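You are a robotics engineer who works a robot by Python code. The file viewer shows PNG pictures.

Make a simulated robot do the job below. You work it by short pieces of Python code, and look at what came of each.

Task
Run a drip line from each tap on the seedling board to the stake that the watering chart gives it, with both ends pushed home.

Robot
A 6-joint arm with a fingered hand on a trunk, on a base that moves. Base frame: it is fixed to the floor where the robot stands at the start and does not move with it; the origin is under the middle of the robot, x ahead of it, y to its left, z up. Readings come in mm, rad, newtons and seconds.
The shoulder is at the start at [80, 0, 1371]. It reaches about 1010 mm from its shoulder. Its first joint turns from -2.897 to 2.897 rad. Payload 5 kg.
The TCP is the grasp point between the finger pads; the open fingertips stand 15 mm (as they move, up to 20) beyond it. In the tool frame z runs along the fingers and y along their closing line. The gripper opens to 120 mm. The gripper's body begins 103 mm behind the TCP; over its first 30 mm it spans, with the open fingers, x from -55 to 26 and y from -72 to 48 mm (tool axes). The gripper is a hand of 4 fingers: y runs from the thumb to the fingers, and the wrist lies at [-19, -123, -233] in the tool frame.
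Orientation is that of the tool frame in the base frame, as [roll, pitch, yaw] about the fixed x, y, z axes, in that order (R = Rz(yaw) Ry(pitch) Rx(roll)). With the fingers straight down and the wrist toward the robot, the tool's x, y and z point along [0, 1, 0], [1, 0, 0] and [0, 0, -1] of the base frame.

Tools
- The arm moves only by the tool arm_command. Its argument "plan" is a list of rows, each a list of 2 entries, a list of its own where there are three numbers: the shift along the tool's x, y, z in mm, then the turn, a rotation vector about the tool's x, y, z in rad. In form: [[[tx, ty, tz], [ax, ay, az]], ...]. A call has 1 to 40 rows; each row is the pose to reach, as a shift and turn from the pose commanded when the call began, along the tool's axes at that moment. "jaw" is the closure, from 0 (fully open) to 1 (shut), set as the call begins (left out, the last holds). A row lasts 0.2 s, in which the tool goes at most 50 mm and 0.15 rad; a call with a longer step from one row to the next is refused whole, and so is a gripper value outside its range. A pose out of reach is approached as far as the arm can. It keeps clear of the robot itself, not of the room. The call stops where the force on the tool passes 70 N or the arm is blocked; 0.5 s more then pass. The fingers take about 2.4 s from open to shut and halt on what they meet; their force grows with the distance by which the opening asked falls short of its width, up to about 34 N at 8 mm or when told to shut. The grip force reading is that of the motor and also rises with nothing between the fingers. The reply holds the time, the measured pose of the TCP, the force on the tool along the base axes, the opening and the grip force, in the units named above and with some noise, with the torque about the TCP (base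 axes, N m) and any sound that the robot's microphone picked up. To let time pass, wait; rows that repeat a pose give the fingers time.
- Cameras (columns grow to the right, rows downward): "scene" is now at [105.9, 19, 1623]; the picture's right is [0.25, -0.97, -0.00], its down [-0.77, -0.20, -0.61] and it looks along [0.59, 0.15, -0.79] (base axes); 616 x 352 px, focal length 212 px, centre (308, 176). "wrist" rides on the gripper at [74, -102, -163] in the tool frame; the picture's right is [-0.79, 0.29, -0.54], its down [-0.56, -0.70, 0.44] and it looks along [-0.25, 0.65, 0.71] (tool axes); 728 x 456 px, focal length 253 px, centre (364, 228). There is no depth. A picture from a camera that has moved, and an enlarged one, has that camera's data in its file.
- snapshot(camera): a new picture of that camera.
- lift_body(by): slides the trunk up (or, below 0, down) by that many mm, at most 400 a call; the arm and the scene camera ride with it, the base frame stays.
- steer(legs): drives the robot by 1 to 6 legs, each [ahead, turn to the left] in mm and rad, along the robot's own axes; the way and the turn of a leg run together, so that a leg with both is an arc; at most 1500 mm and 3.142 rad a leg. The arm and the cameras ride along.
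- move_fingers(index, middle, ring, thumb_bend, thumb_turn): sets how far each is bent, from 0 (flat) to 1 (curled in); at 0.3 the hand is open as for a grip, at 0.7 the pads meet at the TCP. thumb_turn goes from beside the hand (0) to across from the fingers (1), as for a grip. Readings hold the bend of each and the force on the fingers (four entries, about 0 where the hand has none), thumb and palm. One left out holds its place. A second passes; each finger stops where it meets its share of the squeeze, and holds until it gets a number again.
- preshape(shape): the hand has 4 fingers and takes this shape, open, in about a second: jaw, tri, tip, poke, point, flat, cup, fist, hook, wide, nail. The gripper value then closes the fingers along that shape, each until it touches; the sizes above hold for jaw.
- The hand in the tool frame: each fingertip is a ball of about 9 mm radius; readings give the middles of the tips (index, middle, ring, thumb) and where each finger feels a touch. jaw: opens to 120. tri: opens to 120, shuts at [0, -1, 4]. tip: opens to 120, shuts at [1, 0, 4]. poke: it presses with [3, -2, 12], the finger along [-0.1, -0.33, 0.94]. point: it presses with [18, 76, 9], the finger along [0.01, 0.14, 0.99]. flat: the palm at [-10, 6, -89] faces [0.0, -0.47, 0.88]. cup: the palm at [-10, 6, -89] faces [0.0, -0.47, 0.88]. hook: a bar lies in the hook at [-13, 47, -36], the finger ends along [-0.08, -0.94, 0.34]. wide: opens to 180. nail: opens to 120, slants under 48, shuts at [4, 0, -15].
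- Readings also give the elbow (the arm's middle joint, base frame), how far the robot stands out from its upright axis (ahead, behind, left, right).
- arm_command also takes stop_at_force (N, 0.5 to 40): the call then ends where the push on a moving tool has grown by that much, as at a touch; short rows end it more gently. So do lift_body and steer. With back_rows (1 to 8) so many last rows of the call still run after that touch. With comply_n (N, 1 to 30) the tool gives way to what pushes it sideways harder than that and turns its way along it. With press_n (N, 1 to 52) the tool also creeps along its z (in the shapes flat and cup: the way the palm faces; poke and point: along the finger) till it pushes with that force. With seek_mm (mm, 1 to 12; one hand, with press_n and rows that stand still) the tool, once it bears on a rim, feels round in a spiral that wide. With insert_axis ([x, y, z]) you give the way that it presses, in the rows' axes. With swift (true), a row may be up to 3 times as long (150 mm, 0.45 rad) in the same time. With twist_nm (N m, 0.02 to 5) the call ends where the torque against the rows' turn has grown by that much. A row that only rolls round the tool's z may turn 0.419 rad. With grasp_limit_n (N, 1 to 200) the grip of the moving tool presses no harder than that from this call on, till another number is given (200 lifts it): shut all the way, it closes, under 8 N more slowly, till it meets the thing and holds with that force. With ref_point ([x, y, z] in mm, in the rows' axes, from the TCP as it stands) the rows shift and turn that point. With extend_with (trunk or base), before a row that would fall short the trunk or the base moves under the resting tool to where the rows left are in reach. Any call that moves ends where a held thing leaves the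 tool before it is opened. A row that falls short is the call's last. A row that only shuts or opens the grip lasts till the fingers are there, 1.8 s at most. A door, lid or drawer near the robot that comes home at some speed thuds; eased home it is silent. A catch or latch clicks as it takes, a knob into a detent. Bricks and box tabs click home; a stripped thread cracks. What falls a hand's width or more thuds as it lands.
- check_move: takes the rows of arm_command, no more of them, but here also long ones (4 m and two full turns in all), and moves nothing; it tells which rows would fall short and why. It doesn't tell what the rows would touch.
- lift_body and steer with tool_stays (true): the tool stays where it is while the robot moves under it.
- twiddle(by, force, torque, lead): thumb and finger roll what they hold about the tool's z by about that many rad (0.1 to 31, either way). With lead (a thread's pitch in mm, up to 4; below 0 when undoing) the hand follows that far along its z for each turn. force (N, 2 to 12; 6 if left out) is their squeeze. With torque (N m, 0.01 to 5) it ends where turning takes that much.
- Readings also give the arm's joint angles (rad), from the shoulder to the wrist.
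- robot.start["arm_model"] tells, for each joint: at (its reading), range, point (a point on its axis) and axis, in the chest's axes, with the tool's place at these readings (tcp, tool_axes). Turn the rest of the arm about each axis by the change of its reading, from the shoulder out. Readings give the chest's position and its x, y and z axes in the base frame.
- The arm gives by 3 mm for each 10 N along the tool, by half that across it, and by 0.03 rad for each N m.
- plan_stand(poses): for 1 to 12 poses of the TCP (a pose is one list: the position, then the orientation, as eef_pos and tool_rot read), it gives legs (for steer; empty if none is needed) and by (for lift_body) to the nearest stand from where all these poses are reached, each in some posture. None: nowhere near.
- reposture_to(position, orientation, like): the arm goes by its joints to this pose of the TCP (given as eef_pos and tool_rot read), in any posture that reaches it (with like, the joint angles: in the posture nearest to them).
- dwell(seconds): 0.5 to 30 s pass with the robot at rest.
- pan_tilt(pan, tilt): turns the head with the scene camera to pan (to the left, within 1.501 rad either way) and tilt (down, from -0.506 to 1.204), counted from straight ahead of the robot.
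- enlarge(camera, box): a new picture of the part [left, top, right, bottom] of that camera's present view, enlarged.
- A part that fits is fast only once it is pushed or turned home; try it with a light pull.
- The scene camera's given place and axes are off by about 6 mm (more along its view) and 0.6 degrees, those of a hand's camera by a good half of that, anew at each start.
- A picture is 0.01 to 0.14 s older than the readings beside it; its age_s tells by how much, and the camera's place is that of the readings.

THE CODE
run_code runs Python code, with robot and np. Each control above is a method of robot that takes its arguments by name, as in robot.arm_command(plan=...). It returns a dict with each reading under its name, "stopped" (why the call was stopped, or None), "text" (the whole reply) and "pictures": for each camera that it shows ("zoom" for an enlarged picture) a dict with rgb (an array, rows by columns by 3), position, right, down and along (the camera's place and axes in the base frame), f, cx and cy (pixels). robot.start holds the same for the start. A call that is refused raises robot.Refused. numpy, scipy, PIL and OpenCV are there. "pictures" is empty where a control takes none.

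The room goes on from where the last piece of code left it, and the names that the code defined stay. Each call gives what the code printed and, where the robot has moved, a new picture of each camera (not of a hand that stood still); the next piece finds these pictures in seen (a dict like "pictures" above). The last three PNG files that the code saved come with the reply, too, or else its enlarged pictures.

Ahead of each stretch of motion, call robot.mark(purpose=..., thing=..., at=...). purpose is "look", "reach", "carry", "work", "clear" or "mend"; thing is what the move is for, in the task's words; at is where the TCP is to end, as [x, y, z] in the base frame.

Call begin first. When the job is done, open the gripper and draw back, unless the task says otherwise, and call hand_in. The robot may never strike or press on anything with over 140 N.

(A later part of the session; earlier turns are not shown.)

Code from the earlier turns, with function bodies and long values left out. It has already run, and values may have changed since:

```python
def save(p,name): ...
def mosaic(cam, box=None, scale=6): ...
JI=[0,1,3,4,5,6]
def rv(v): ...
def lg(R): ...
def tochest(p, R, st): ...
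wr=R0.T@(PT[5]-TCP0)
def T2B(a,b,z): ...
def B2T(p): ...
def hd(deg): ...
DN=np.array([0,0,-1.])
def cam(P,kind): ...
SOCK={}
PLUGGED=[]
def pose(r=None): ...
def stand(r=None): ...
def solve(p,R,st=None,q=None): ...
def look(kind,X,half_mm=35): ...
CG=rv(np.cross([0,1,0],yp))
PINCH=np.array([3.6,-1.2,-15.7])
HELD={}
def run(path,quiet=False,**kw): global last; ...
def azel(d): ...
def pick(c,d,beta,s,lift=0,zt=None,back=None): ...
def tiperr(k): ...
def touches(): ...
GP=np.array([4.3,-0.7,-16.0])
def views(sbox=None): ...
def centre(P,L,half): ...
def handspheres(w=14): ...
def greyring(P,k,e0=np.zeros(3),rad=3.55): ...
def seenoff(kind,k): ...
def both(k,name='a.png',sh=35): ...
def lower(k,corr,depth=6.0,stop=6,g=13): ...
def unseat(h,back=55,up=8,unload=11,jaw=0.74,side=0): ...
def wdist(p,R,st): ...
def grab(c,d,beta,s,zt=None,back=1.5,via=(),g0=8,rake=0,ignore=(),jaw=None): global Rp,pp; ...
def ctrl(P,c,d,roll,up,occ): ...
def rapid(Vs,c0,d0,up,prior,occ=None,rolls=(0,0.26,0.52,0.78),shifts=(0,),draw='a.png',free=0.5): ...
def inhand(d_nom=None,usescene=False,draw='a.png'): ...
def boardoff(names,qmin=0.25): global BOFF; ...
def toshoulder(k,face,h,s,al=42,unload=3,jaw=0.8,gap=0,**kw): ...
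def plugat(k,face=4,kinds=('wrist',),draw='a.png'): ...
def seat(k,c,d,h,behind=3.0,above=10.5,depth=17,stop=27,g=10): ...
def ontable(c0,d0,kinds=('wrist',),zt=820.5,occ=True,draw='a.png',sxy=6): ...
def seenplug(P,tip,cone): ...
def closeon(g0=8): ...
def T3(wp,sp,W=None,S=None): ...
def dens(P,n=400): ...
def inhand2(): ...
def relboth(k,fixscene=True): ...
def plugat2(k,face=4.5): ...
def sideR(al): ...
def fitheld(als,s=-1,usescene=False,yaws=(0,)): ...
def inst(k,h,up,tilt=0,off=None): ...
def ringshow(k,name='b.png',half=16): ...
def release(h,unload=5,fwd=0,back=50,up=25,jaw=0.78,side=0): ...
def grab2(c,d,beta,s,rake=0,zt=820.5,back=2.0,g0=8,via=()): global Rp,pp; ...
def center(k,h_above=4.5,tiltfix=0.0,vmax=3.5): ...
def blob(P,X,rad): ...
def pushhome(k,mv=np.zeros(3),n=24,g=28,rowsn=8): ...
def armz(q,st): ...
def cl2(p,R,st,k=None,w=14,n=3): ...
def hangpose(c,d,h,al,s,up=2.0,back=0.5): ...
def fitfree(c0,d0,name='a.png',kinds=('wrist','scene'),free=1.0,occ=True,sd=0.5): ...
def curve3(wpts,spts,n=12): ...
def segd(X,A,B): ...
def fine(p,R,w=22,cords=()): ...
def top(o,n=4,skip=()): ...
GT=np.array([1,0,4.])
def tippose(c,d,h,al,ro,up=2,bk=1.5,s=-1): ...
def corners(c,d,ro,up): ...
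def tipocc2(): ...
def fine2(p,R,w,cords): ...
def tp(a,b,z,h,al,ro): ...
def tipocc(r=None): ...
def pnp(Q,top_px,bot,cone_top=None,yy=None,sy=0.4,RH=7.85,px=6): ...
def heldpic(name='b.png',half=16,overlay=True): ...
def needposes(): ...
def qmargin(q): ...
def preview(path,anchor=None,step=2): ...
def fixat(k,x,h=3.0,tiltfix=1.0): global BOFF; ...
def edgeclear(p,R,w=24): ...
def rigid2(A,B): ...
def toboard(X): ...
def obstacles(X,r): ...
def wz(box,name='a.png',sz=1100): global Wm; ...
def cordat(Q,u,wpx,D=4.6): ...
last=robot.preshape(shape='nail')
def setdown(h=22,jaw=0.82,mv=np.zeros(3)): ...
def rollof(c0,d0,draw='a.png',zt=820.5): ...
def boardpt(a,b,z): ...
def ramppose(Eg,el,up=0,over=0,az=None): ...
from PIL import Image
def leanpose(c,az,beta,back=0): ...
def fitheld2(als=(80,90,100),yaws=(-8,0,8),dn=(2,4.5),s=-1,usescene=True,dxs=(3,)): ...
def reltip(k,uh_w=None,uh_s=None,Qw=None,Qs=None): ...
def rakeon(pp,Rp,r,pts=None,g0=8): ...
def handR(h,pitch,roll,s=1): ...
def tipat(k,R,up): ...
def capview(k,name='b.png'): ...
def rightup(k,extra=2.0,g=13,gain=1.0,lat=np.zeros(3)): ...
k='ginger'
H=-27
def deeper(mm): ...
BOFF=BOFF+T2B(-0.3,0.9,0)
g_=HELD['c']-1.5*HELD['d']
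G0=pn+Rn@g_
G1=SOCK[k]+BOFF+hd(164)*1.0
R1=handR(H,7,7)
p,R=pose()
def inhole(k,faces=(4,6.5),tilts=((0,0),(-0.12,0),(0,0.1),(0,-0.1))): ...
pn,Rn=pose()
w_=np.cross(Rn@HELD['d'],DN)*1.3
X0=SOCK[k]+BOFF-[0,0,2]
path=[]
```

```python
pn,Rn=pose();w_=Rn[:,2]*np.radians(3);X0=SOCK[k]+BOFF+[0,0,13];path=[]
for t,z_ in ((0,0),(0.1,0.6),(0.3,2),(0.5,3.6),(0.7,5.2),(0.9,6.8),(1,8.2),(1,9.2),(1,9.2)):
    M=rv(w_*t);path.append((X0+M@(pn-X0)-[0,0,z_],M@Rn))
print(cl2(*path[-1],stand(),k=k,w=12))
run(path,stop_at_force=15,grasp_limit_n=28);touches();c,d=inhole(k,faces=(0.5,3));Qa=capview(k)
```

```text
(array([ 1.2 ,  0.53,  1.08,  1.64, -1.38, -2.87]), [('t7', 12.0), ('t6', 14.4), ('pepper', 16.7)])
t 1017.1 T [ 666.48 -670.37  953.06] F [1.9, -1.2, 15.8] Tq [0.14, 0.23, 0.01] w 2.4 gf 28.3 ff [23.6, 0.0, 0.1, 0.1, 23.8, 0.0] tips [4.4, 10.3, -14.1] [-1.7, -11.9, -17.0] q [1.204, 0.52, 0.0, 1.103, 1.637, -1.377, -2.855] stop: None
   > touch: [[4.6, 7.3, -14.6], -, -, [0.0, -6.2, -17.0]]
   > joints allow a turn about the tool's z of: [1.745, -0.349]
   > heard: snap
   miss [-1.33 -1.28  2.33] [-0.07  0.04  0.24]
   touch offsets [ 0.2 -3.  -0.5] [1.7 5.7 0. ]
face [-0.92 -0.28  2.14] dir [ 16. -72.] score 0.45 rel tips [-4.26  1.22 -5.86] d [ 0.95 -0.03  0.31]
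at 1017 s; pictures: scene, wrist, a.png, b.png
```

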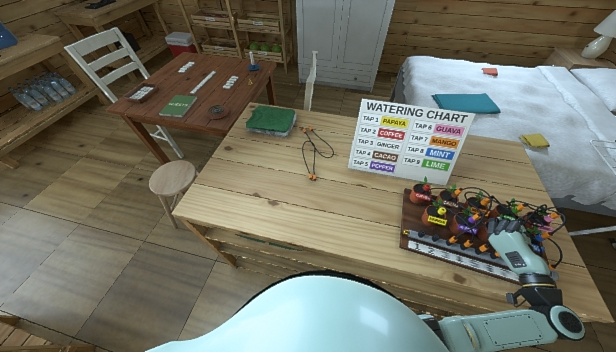

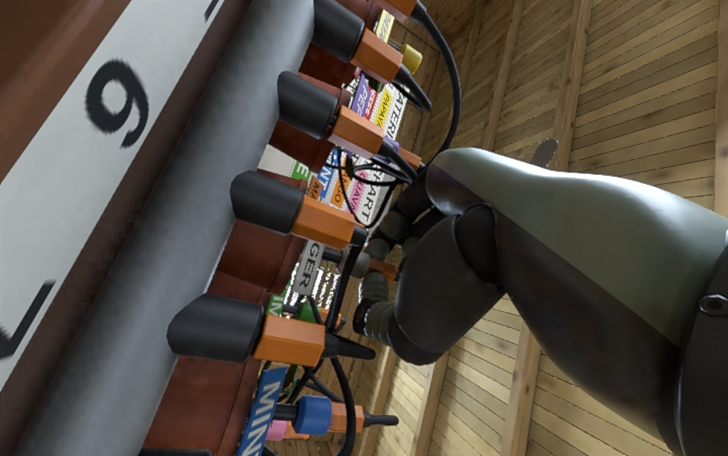

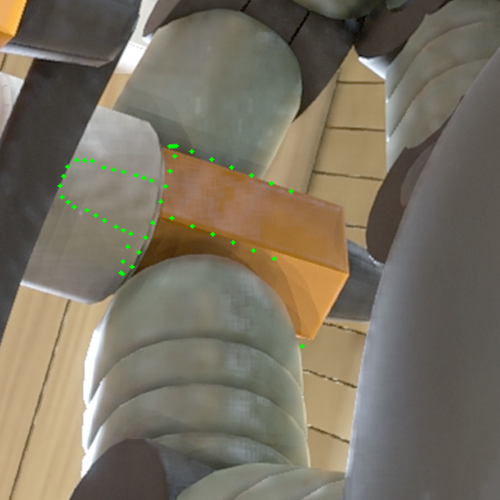

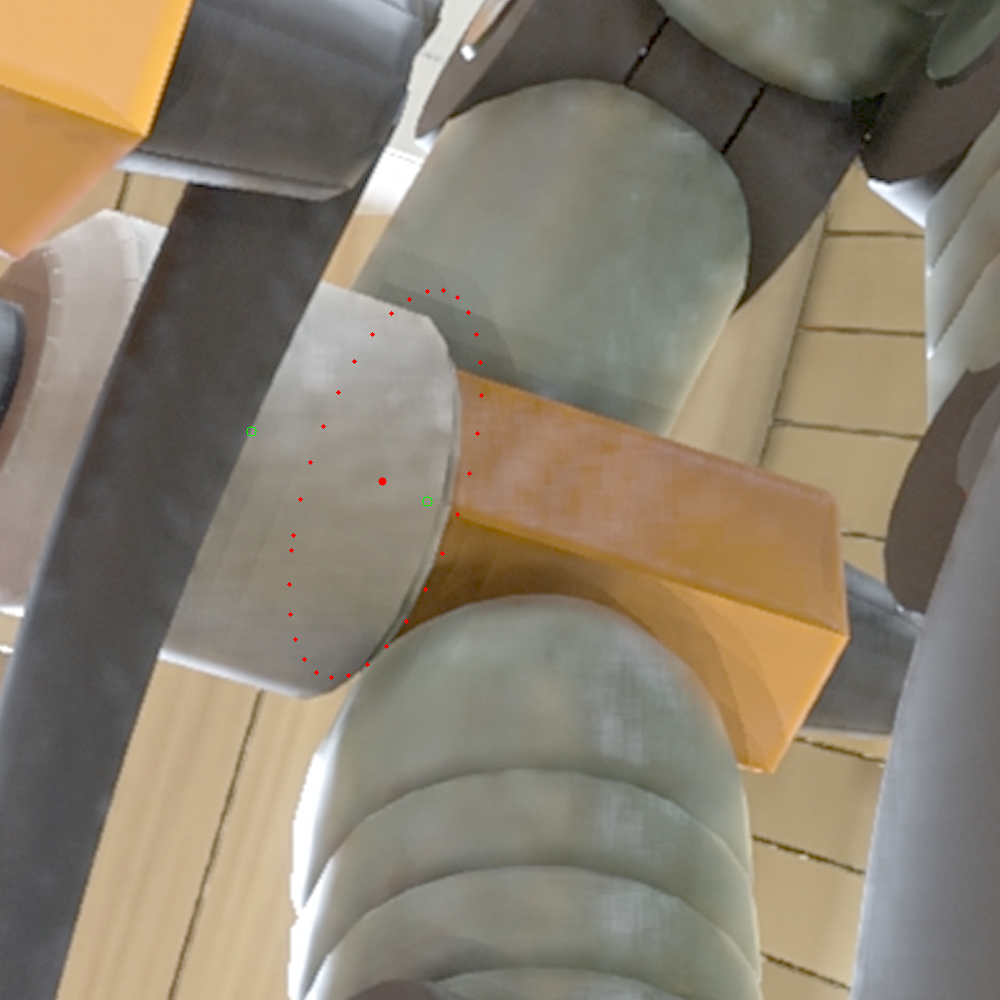

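```python
PLUGGED.append('ginger')
release(H,unload=7,back=42,up=50,jaw=0.80)
W,Sm=views([270,110,570,290])
```

```text
t 1019.5 T [ 628.16 -648.84 1002.8 ] F [-0.2, 0.9, 0.0] Tq [-0.03, 0.02, -0.03] w 25.8 gf 0.1 ff [0.0, 0.0, 0.0, 0.1, 0.0, 0.0] tips [3.6, 21.2, -15.3] [1.6, -21.8, -16.7] q [1.253, 0.433, 0.0, 1.395, 1.607, -1.417, -2.644] stop: None
   > joints allow a turn about the tool's z of: [1.92, -0.873]
   miss [-0.89  2.47 -7.27] [0.11 0.09 0.1 ]
at 1019 s; pictures: scene, wrist, w.png, s.png
```

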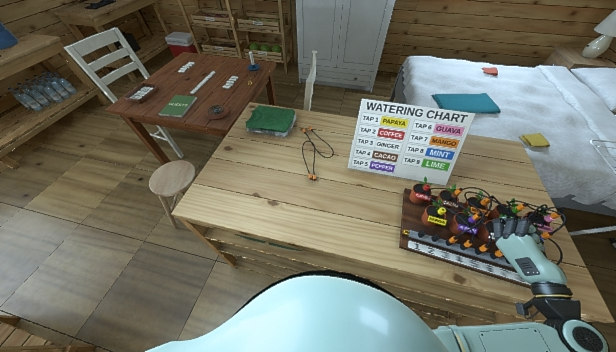

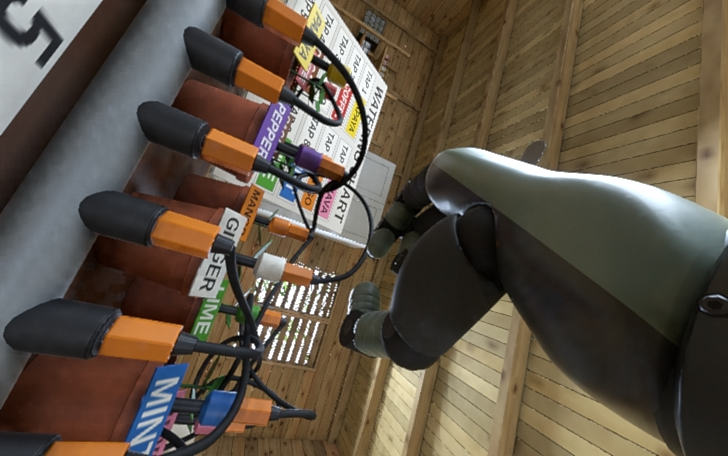

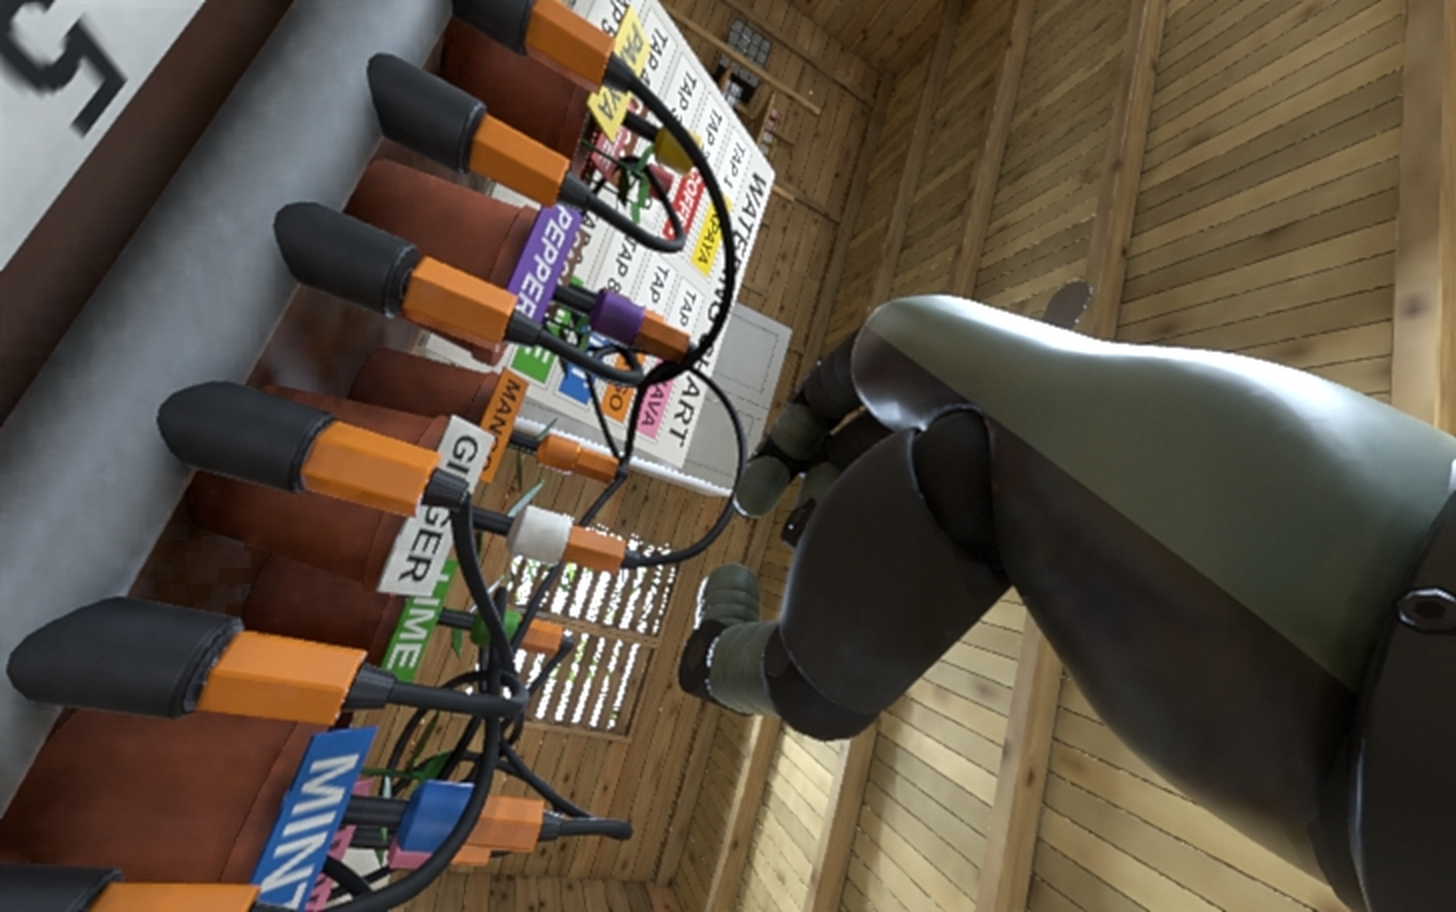

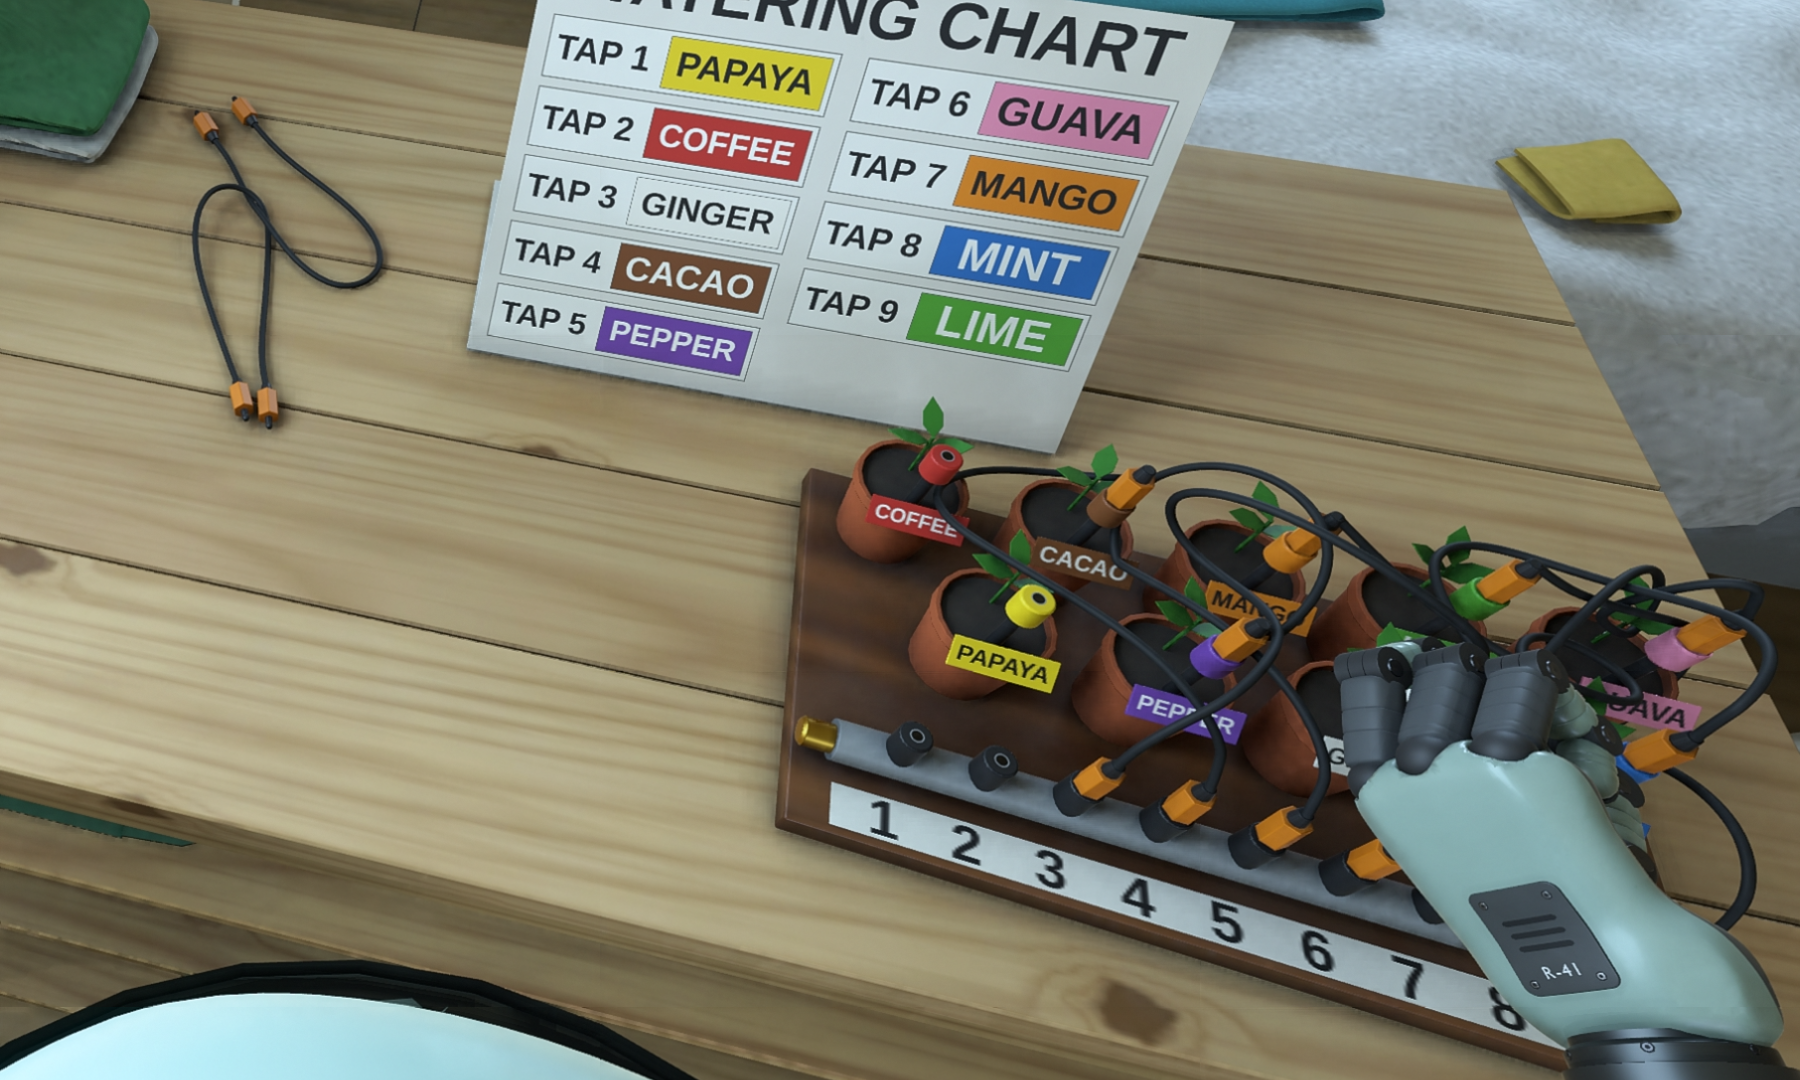

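```python
import inspect
Sm=cam(mosaic('scene',[100,20,560,300],3),'scene');save(Sm,'s.png')
print(B2T(pose()[0]),last['joint angles'])
```

```text
[ 628.16 -648.84 1002.8 ] [1.253, 0.433, 0.0, 1.395, 1.607, -1.417, -2.644]
at 1019 s; pictures: s.png
```

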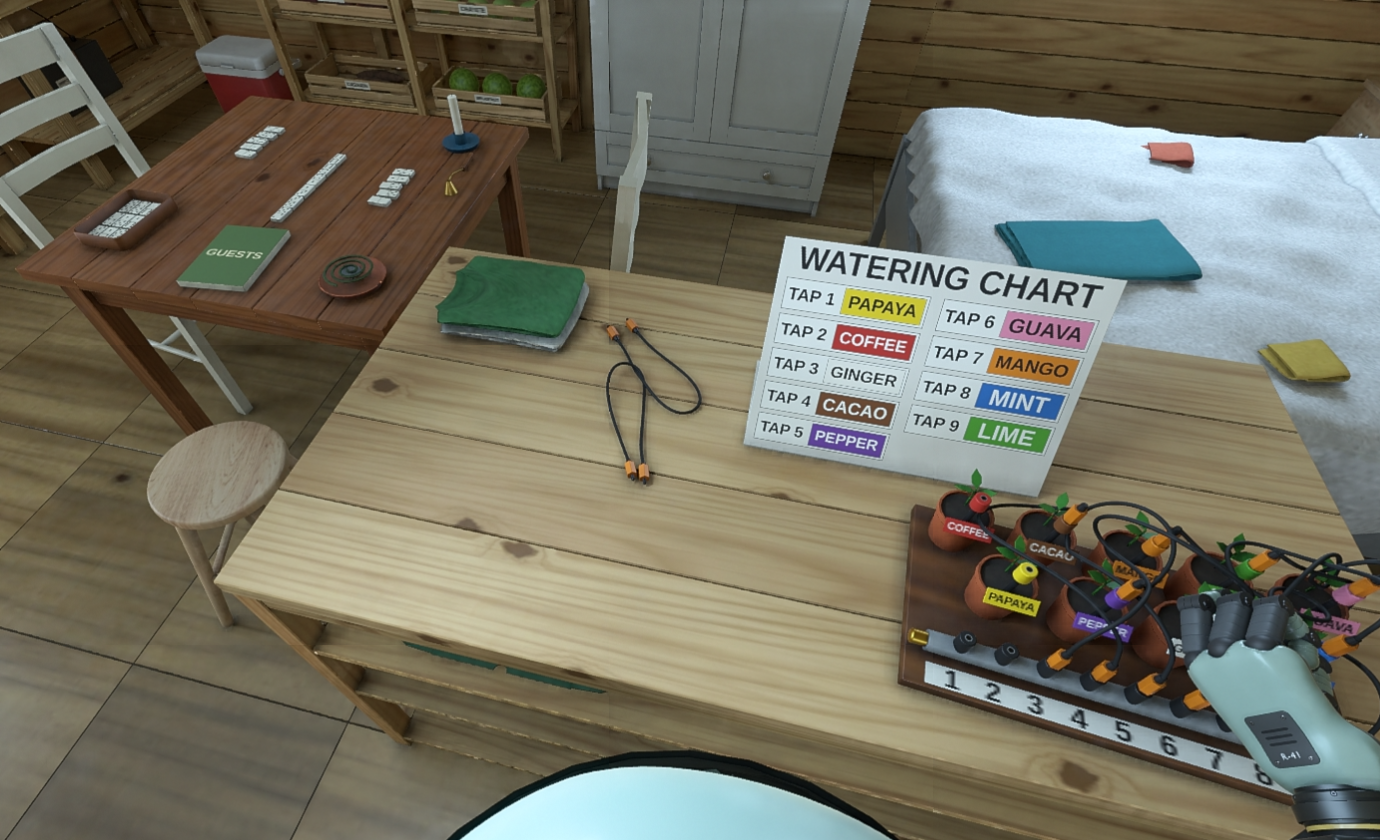

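```python
Sm=cam(mosaic('scene',[285,115,350,190],12),'scene');save(Sm,'s.png')
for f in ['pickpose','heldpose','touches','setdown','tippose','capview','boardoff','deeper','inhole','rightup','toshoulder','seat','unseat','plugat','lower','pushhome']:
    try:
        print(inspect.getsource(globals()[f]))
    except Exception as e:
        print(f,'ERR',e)
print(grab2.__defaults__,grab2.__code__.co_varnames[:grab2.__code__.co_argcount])
```

```text
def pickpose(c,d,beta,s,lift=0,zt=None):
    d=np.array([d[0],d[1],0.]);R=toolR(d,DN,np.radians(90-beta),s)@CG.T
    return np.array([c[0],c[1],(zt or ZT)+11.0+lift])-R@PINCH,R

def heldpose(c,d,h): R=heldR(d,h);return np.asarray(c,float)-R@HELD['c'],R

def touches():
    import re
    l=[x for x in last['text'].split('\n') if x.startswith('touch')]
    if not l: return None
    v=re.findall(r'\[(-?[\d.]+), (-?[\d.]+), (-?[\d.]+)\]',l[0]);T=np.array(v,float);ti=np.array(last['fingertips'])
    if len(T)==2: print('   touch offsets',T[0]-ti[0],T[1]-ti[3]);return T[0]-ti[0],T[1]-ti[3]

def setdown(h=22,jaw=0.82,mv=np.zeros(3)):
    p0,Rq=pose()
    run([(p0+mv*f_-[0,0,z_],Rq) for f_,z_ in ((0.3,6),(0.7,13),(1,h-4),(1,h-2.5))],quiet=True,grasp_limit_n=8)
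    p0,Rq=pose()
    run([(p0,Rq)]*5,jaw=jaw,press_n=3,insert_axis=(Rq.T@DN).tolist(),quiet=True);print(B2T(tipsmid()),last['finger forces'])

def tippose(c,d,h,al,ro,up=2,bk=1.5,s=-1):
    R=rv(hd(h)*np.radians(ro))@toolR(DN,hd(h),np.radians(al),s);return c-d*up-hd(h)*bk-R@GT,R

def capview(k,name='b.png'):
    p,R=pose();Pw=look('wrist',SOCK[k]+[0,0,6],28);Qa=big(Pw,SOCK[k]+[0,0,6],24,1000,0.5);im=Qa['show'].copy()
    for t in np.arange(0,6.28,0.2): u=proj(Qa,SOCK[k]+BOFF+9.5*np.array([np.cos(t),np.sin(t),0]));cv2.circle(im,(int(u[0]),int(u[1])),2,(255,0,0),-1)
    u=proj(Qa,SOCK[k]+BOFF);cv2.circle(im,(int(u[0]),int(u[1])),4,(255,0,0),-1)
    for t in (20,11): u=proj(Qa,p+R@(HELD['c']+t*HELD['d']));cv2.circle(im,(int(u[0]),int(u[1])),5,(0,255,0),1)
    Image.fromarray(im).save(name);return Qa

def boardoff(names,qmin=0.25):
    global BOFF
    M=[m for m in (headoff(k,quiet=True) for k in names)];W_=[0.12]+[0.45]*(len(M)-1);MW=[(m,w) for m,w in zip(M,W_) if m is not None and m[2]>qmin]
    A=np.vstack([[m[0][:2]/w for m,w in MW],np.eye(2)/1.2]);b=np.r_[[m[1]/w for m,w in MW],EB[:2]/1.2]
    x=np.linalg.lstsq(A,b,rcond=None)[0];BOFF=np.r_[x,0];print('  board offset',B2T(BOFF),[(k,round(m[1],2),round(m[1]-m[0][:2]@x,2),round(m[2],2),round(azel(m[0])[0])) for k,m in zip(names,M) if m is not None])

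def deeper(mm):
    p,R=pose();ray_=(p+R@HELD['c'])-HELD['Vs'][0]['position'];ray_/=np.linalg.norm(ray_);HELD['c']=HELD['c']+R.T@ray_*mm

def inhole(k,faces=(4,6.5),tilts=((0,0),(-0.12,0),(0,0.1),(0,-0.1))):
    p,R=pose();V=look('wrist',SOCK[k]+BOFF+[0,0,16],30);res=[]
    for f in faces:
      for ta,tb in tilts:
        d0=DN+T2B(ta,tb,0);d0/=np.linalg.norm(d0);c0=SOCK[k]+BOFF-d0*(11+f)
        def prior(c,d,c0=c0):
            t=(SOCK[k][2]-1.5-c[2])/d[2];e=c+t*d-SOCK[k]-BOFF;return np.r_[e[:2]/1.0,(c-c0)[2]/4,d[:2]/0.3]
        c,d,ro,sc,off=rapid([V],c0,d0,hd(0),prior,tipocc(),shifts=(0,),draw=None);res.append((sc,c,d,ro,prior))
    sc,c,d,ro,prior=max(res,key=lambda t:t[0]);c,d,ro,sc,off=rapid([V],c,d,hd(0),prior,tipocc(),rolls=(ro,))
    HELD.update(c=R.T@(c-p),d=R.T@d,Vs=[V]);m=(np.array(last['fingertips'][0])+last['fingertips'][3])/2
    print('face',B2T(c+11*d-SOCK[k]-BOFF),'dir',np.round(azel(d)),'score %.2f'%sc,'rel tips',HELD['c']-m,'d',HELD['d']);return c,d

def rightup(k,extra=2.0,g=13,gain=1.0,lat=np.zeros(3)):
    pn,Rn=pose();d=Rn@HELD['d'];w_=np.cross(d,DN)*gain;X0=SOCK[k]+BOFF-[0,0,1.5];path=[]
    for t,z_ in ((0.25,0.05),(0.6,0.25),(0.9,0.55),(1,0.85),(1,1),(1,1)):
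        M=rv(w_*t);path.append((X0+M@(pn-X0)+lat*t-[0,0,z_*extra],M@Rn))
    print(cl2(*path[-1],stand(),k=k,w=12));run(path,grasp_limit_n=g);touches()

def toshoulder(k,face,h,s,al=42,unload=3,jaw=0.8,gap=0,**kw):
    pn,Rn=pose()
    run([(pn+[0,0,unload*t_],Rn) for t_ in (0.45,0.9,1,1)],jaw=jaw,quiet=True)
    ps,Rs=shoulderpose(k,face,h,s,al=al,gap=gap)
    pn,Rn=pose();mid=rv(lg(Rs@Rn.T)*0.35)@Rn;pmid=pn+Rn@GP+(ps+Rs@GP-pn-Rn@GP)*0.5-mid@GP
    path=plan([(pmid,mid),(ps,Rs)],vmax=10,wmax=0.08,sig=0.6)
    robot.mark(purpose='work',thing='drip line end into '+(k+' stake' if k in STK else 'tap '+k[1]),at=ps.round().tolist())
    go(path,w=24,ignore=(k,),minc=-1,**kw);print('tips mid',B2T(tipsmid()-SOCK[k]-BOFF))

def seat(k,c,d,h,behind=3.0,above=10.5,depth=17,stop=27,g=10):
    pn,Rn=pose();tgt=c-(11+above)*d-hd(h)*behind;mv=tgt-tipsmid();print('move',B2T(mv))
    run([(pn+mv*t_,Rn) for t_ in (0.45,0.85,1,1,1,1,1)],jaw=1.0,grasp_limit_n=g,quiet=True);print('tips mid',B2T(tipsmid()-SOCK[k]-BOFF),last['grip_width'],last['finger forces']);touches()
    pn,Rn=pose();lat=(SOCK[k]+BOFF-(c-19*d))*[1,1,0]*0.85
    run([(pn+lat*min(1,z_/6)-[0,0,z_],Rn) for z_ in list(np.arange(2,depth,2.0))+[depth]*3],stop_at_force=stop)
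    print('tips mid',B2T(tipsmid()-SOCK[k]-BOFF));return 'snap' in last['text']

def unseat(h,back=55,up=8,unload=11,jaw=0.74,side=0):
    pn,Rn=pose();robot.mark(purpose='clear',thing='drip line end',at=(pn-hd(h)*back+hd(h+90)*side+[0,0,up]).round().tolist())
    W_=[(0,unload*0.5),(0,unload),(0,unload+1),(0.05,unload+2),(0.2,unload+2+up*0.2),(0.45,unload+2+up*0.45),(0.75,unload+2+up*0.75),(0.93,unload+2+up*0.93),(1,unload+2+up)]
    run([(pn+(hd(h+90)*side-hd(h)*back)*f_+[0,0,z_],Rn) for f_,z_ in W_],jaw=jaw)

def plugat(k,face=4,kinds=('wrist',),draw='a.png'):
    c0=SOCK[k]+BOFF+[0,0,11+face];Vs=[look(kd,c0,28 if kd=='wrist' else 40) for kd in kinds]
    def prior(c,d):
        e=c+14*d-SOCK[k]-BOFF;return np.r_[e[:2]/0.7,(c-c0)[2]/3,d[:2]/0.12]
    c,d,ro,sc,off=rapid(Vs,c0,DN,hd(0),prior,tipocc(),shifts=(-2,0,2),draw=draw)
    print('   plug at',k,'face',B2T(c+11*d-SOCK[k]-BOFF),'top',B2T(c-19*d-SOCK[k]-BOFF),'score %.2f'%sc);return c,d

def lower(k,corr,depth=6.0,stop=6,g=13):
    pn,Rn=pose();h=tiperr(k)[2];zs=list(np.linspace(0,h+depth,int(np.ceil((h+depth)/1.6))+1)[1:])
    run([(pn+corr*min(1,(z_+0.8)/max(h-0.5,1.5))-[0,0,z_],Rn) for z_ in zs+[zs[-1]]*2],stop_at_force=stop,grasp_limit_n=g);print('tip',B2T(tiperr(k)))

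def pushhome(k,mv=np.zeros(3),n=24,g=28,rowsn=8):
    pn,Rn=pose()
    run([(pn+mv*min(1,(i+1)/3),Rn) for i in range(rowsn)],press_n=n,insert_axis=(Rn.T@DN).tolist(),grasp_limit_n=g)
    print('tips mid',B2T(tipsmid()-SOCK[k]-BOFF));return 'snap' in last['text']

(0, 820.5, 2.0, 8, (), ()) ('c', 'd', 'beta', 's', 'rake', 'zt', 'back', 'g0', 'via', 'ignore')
at 1019 s; pictures: s.png
```

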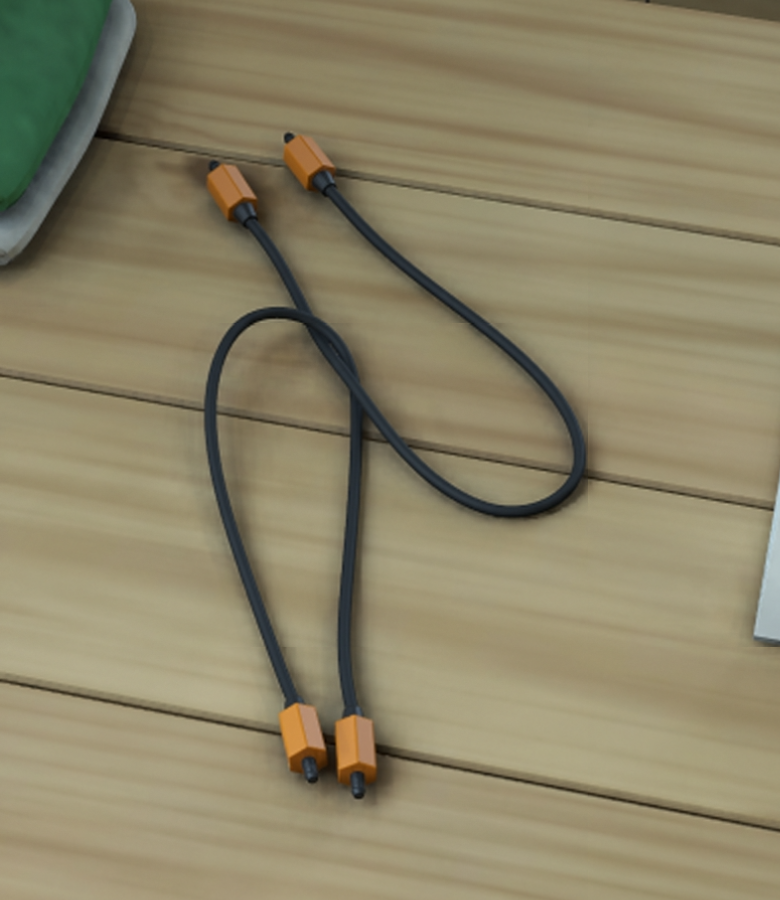

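```python
Z=[cam(mosaic('scene',[302,136,324,156],6),'scene') for i in range(5)]
im=np.mean([z['rgb'].astype(float) for z in Z],0)
im=np.clip((im/255)**0.6*255,0,255).astype(np.uint8)
Image.fromarray(im).resize((1100,1000),Image.BICUBIC).save('s.png')
```

```text
at 1019 s; pictures: s.png
```

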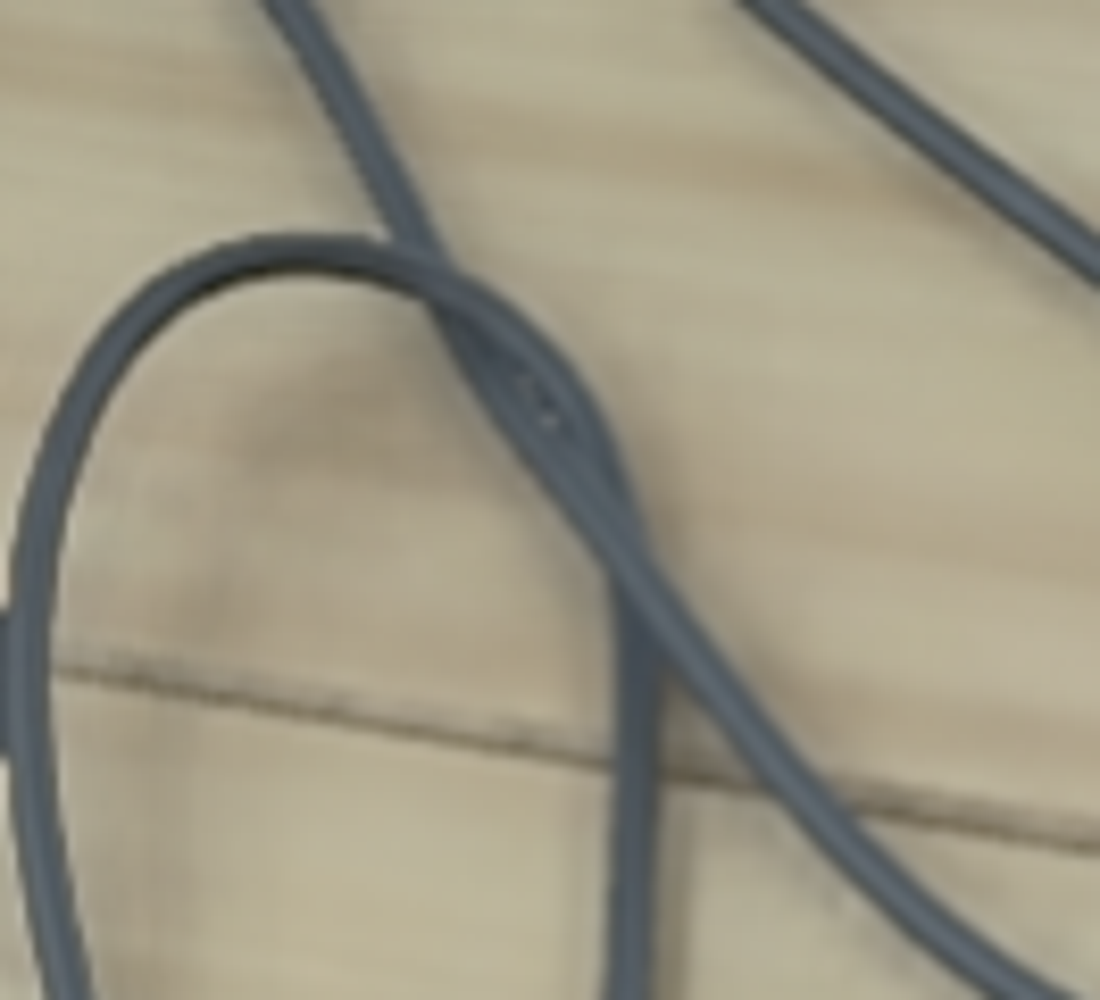

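```python
c1,d1=seenplug(Sm,(311,778),(291,700));c2,d2=seenplug(Sm,(359,793),(351,710))
print(B2T(c1),azel(d1),B2T(c2),azel(d2))
c1,d1=ontable(c1,d1,kinds=('scene',),occ=False);c2,d2=ontable(c2,d2,kinds=('scene',),occ=False,draw='b.png')
import dis
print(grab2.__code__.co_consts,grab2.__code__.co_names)
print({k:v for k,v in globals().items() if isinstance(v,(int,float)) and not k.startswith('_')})
for be in (-10,0,10,20,30):
    p,R=pick(c1,d1,be,-1,lift=26,zt=820.5);q=solve(p,R);print(be,None if q is None else q[JI],B2T(p+R@wr),np.linalg.norm(tochest(p,R,stand())[0]+tochest(p,R,stand())[1]@wr-[80,0,0]))
print(last['text'])
```

```text
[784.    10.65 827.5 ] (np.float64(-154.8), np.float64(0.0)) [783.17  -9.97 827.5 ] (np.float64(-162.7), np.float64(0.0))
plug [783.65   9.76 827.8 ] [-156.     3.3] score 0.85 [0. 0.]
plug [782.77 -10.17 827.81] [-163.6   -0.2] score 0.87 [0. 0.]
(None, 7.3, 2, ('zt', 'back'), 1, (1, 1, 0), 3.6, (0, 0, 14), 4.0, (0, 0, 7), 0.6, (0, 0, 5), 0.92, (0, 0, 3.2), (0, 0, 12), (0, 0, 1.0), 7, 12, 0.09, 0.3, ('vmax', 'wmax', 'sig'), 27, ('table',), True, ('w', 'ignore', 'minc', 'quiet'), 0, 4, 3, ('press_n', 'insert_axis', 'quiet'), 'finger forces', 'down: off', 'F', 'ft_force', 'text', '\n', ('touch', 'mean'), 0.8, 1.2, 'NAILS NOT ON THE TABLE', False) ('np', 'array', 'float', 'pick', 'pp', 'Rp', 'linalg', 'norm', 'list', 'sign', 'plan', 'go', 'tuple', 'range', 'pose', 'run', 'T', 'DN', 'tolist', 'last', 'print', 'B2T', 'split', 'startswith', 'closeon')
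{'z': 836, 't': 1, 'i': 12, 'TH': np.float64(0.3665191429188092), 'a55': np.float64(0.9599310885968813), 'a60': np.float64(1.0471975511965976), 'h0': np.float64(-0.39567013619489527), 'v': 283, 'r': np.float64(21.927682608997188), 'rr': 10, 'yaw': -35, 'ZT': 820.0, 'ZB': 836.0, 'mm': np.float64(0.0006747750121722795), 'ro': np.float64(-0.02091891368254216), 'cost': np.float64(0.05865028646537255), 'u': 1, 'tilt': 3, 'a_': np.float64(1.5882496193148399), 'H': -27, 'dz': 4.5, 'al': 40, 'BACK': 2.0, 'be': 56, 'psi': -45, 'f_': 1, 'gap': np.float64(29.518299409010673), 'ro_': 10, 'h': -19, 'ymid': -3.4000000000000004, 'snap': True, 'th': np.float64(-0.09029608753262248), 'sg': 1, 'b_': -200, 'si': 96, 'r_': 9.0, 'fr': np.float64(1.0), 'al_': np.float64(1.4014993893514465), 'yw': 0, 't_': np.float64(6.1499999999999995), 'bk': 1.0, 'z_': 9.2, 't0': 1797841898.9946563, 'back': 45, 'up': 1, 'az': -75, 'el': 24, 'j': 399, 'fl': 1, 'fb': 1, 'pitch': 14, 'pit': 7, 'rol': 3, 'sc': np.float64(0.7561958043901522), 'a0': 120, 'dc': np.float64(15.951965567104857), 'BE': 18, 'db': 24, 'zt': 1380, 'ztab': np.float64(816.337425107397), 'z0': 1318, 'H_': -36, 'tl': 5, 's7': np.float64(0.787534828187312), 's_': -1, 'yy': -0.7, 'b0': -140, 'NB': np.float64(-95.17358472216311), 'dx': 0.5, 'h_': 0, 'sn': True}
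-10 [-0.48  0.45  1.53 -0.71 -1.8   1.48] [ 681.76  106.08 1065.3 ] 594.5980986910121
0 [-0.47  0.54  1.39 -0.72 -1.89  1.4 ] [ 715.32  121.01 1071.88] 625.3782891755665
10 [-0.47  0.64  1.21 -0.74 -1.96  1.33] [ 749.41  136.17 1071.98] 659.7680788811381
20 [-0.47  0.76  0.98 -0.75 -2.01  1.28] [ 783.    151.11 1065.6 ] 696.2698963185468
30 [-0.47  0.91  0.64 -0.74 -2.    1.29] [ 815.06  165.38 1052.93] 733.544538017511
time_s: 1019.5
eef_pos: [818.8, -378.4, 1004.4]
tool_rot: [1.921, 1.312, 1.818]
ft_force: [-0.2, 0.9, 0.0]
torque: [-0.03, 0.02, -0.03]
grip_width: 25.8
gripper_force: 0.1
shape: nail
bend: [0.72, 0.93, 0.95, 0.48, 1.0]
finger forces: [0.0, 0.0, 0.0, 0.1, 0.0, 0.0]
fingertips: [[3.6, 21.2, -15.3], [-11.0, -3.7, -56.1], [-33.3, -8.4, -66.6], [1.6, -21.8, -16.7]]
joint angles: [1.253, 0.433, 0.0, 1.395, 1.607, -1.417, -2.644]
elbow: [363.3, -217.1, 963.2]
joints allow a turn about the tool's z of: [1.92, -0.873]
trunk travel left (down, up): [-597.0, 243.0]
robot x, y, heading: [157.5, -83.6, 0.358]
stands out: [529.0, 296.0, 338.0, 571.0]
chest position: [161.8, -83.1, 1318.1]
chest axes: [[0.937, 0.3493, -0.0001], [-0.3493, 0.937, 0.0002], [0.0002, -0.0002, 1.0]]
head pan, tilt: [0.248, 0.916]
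at 1019 s; pictures: a.png, b.png
```

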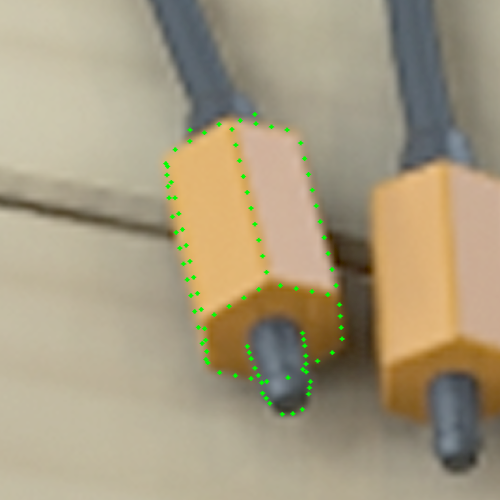

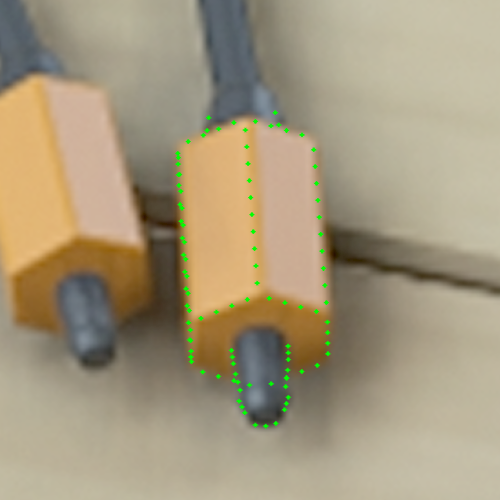

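```python
out=[]
for ins_ in dis.get_instructions(grab2):
    if ins_.opname in('CACHE','RESUME','PRECALL','PUSH_NULL'): continue
    if ins_.starts_line: out.append('\n')
    out.append((ins_.argrepr or ins_.opname.lower())+' ')
print(''.join(out))
print(PINCH,CG,GT,GP,wr,JI)
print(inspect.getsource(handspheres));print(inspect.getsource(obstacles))
```

```text
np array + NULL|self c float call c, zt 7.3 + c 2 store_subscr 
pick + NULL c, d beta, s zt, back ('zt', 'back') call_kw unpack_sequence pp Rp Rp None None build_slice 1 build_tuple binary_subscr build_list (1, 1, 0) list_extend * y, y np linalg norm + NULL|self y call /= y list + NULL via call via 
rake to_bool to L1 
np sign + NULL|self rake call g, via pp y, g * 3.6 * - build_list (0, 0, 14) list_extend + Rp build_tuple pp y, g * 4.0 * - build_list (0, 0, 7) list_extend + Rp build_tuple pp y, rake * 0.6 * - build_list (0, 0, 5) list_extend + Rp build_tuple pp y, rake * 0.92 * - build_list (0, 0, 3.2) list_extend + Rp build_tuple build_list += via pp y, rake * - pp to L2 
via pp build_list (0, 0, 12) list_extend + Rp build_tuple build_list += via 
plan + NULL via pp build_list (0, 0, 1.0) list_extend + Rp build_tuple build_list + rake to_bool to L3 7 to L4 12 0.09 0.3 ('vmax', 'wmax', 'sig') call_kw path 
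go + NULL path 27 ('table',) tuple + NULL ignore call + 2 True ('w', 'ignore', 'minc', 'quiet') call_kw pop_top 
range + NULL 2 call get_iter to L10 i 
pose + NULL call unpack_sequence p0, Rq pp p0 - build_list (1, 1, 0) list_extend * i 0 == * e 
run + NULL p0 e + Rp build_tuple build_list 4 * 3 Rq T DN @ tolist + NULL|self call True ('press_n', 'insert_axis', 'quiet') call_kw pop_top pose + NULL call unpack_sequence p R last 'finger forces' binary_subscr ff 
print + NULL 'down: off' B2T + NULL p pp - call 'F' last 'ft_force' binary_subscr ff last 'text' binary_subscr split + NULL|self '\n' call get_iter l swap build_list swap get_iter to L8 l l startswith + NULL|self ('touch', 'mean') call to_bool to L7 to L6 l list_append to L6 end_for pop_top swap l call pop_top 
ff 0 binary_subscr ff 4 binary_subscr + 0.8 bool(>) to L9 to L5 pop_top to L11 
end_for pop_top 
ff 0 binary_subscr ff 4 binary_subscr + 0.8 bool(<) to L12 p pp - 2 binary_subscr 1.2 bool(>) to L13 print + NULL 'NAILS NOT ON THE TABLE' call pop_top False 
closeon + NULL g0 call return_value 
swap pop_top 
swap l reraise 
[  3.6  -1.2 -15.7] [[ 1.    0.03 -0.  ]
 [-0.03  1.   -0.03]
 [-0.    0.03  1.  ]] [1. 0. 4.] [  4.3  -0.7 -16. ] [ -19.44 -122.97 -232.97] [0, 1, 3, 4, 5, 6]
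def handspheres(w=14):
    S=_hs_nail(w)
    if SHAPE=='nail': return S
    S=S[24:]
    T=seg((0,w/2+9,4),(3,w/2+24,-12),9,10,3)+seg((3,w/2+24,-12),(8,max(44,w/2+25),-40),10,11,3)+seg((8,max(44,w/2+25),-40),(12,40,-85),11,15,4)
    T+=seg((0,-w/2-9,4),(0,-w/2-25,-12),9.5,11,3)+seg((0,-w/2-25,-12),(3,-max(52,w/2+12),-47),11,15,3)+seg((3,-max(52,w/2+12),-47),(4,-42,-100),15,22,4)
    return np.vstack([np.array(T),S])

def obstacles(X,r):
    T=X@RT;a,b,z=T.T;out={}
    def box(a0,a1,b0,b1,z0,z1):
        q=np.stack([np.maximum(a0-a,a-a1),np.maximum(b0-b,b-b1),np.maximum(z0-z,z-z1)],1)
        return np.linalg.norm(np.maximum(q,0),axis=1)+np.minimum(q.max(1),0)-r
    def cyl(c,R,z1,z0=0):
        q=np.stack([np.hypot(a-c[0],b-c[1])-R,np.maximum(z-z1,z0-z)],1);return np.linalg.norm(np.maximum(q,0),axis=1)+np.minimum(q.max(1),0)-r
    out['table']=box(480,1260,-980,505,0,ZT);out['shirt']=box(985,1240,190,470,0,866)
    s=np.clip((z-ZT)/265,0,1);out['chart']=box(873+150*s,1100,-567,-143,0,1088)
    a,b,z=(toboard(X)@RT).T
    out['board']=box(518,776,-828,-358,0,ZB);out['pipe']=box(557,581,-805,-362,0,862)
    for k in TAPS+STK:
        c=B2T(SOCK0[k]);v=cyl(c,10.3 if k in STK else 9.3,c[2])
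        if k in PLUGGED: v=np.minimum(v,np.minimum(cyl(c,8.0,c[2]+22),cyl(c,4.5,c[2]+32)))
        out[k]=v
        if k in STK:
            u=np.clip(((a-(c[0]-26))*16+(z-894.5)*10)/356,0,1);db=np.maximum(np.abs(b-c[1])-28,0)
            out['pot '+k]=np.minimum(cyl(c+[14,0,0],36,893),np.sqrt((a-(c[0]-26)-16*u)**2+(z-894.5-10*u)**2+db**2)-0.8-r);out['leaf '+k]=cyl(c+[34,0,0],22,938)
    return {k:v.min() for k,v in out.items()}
at 1019 s; pictures: none, as the robot has not moved
```

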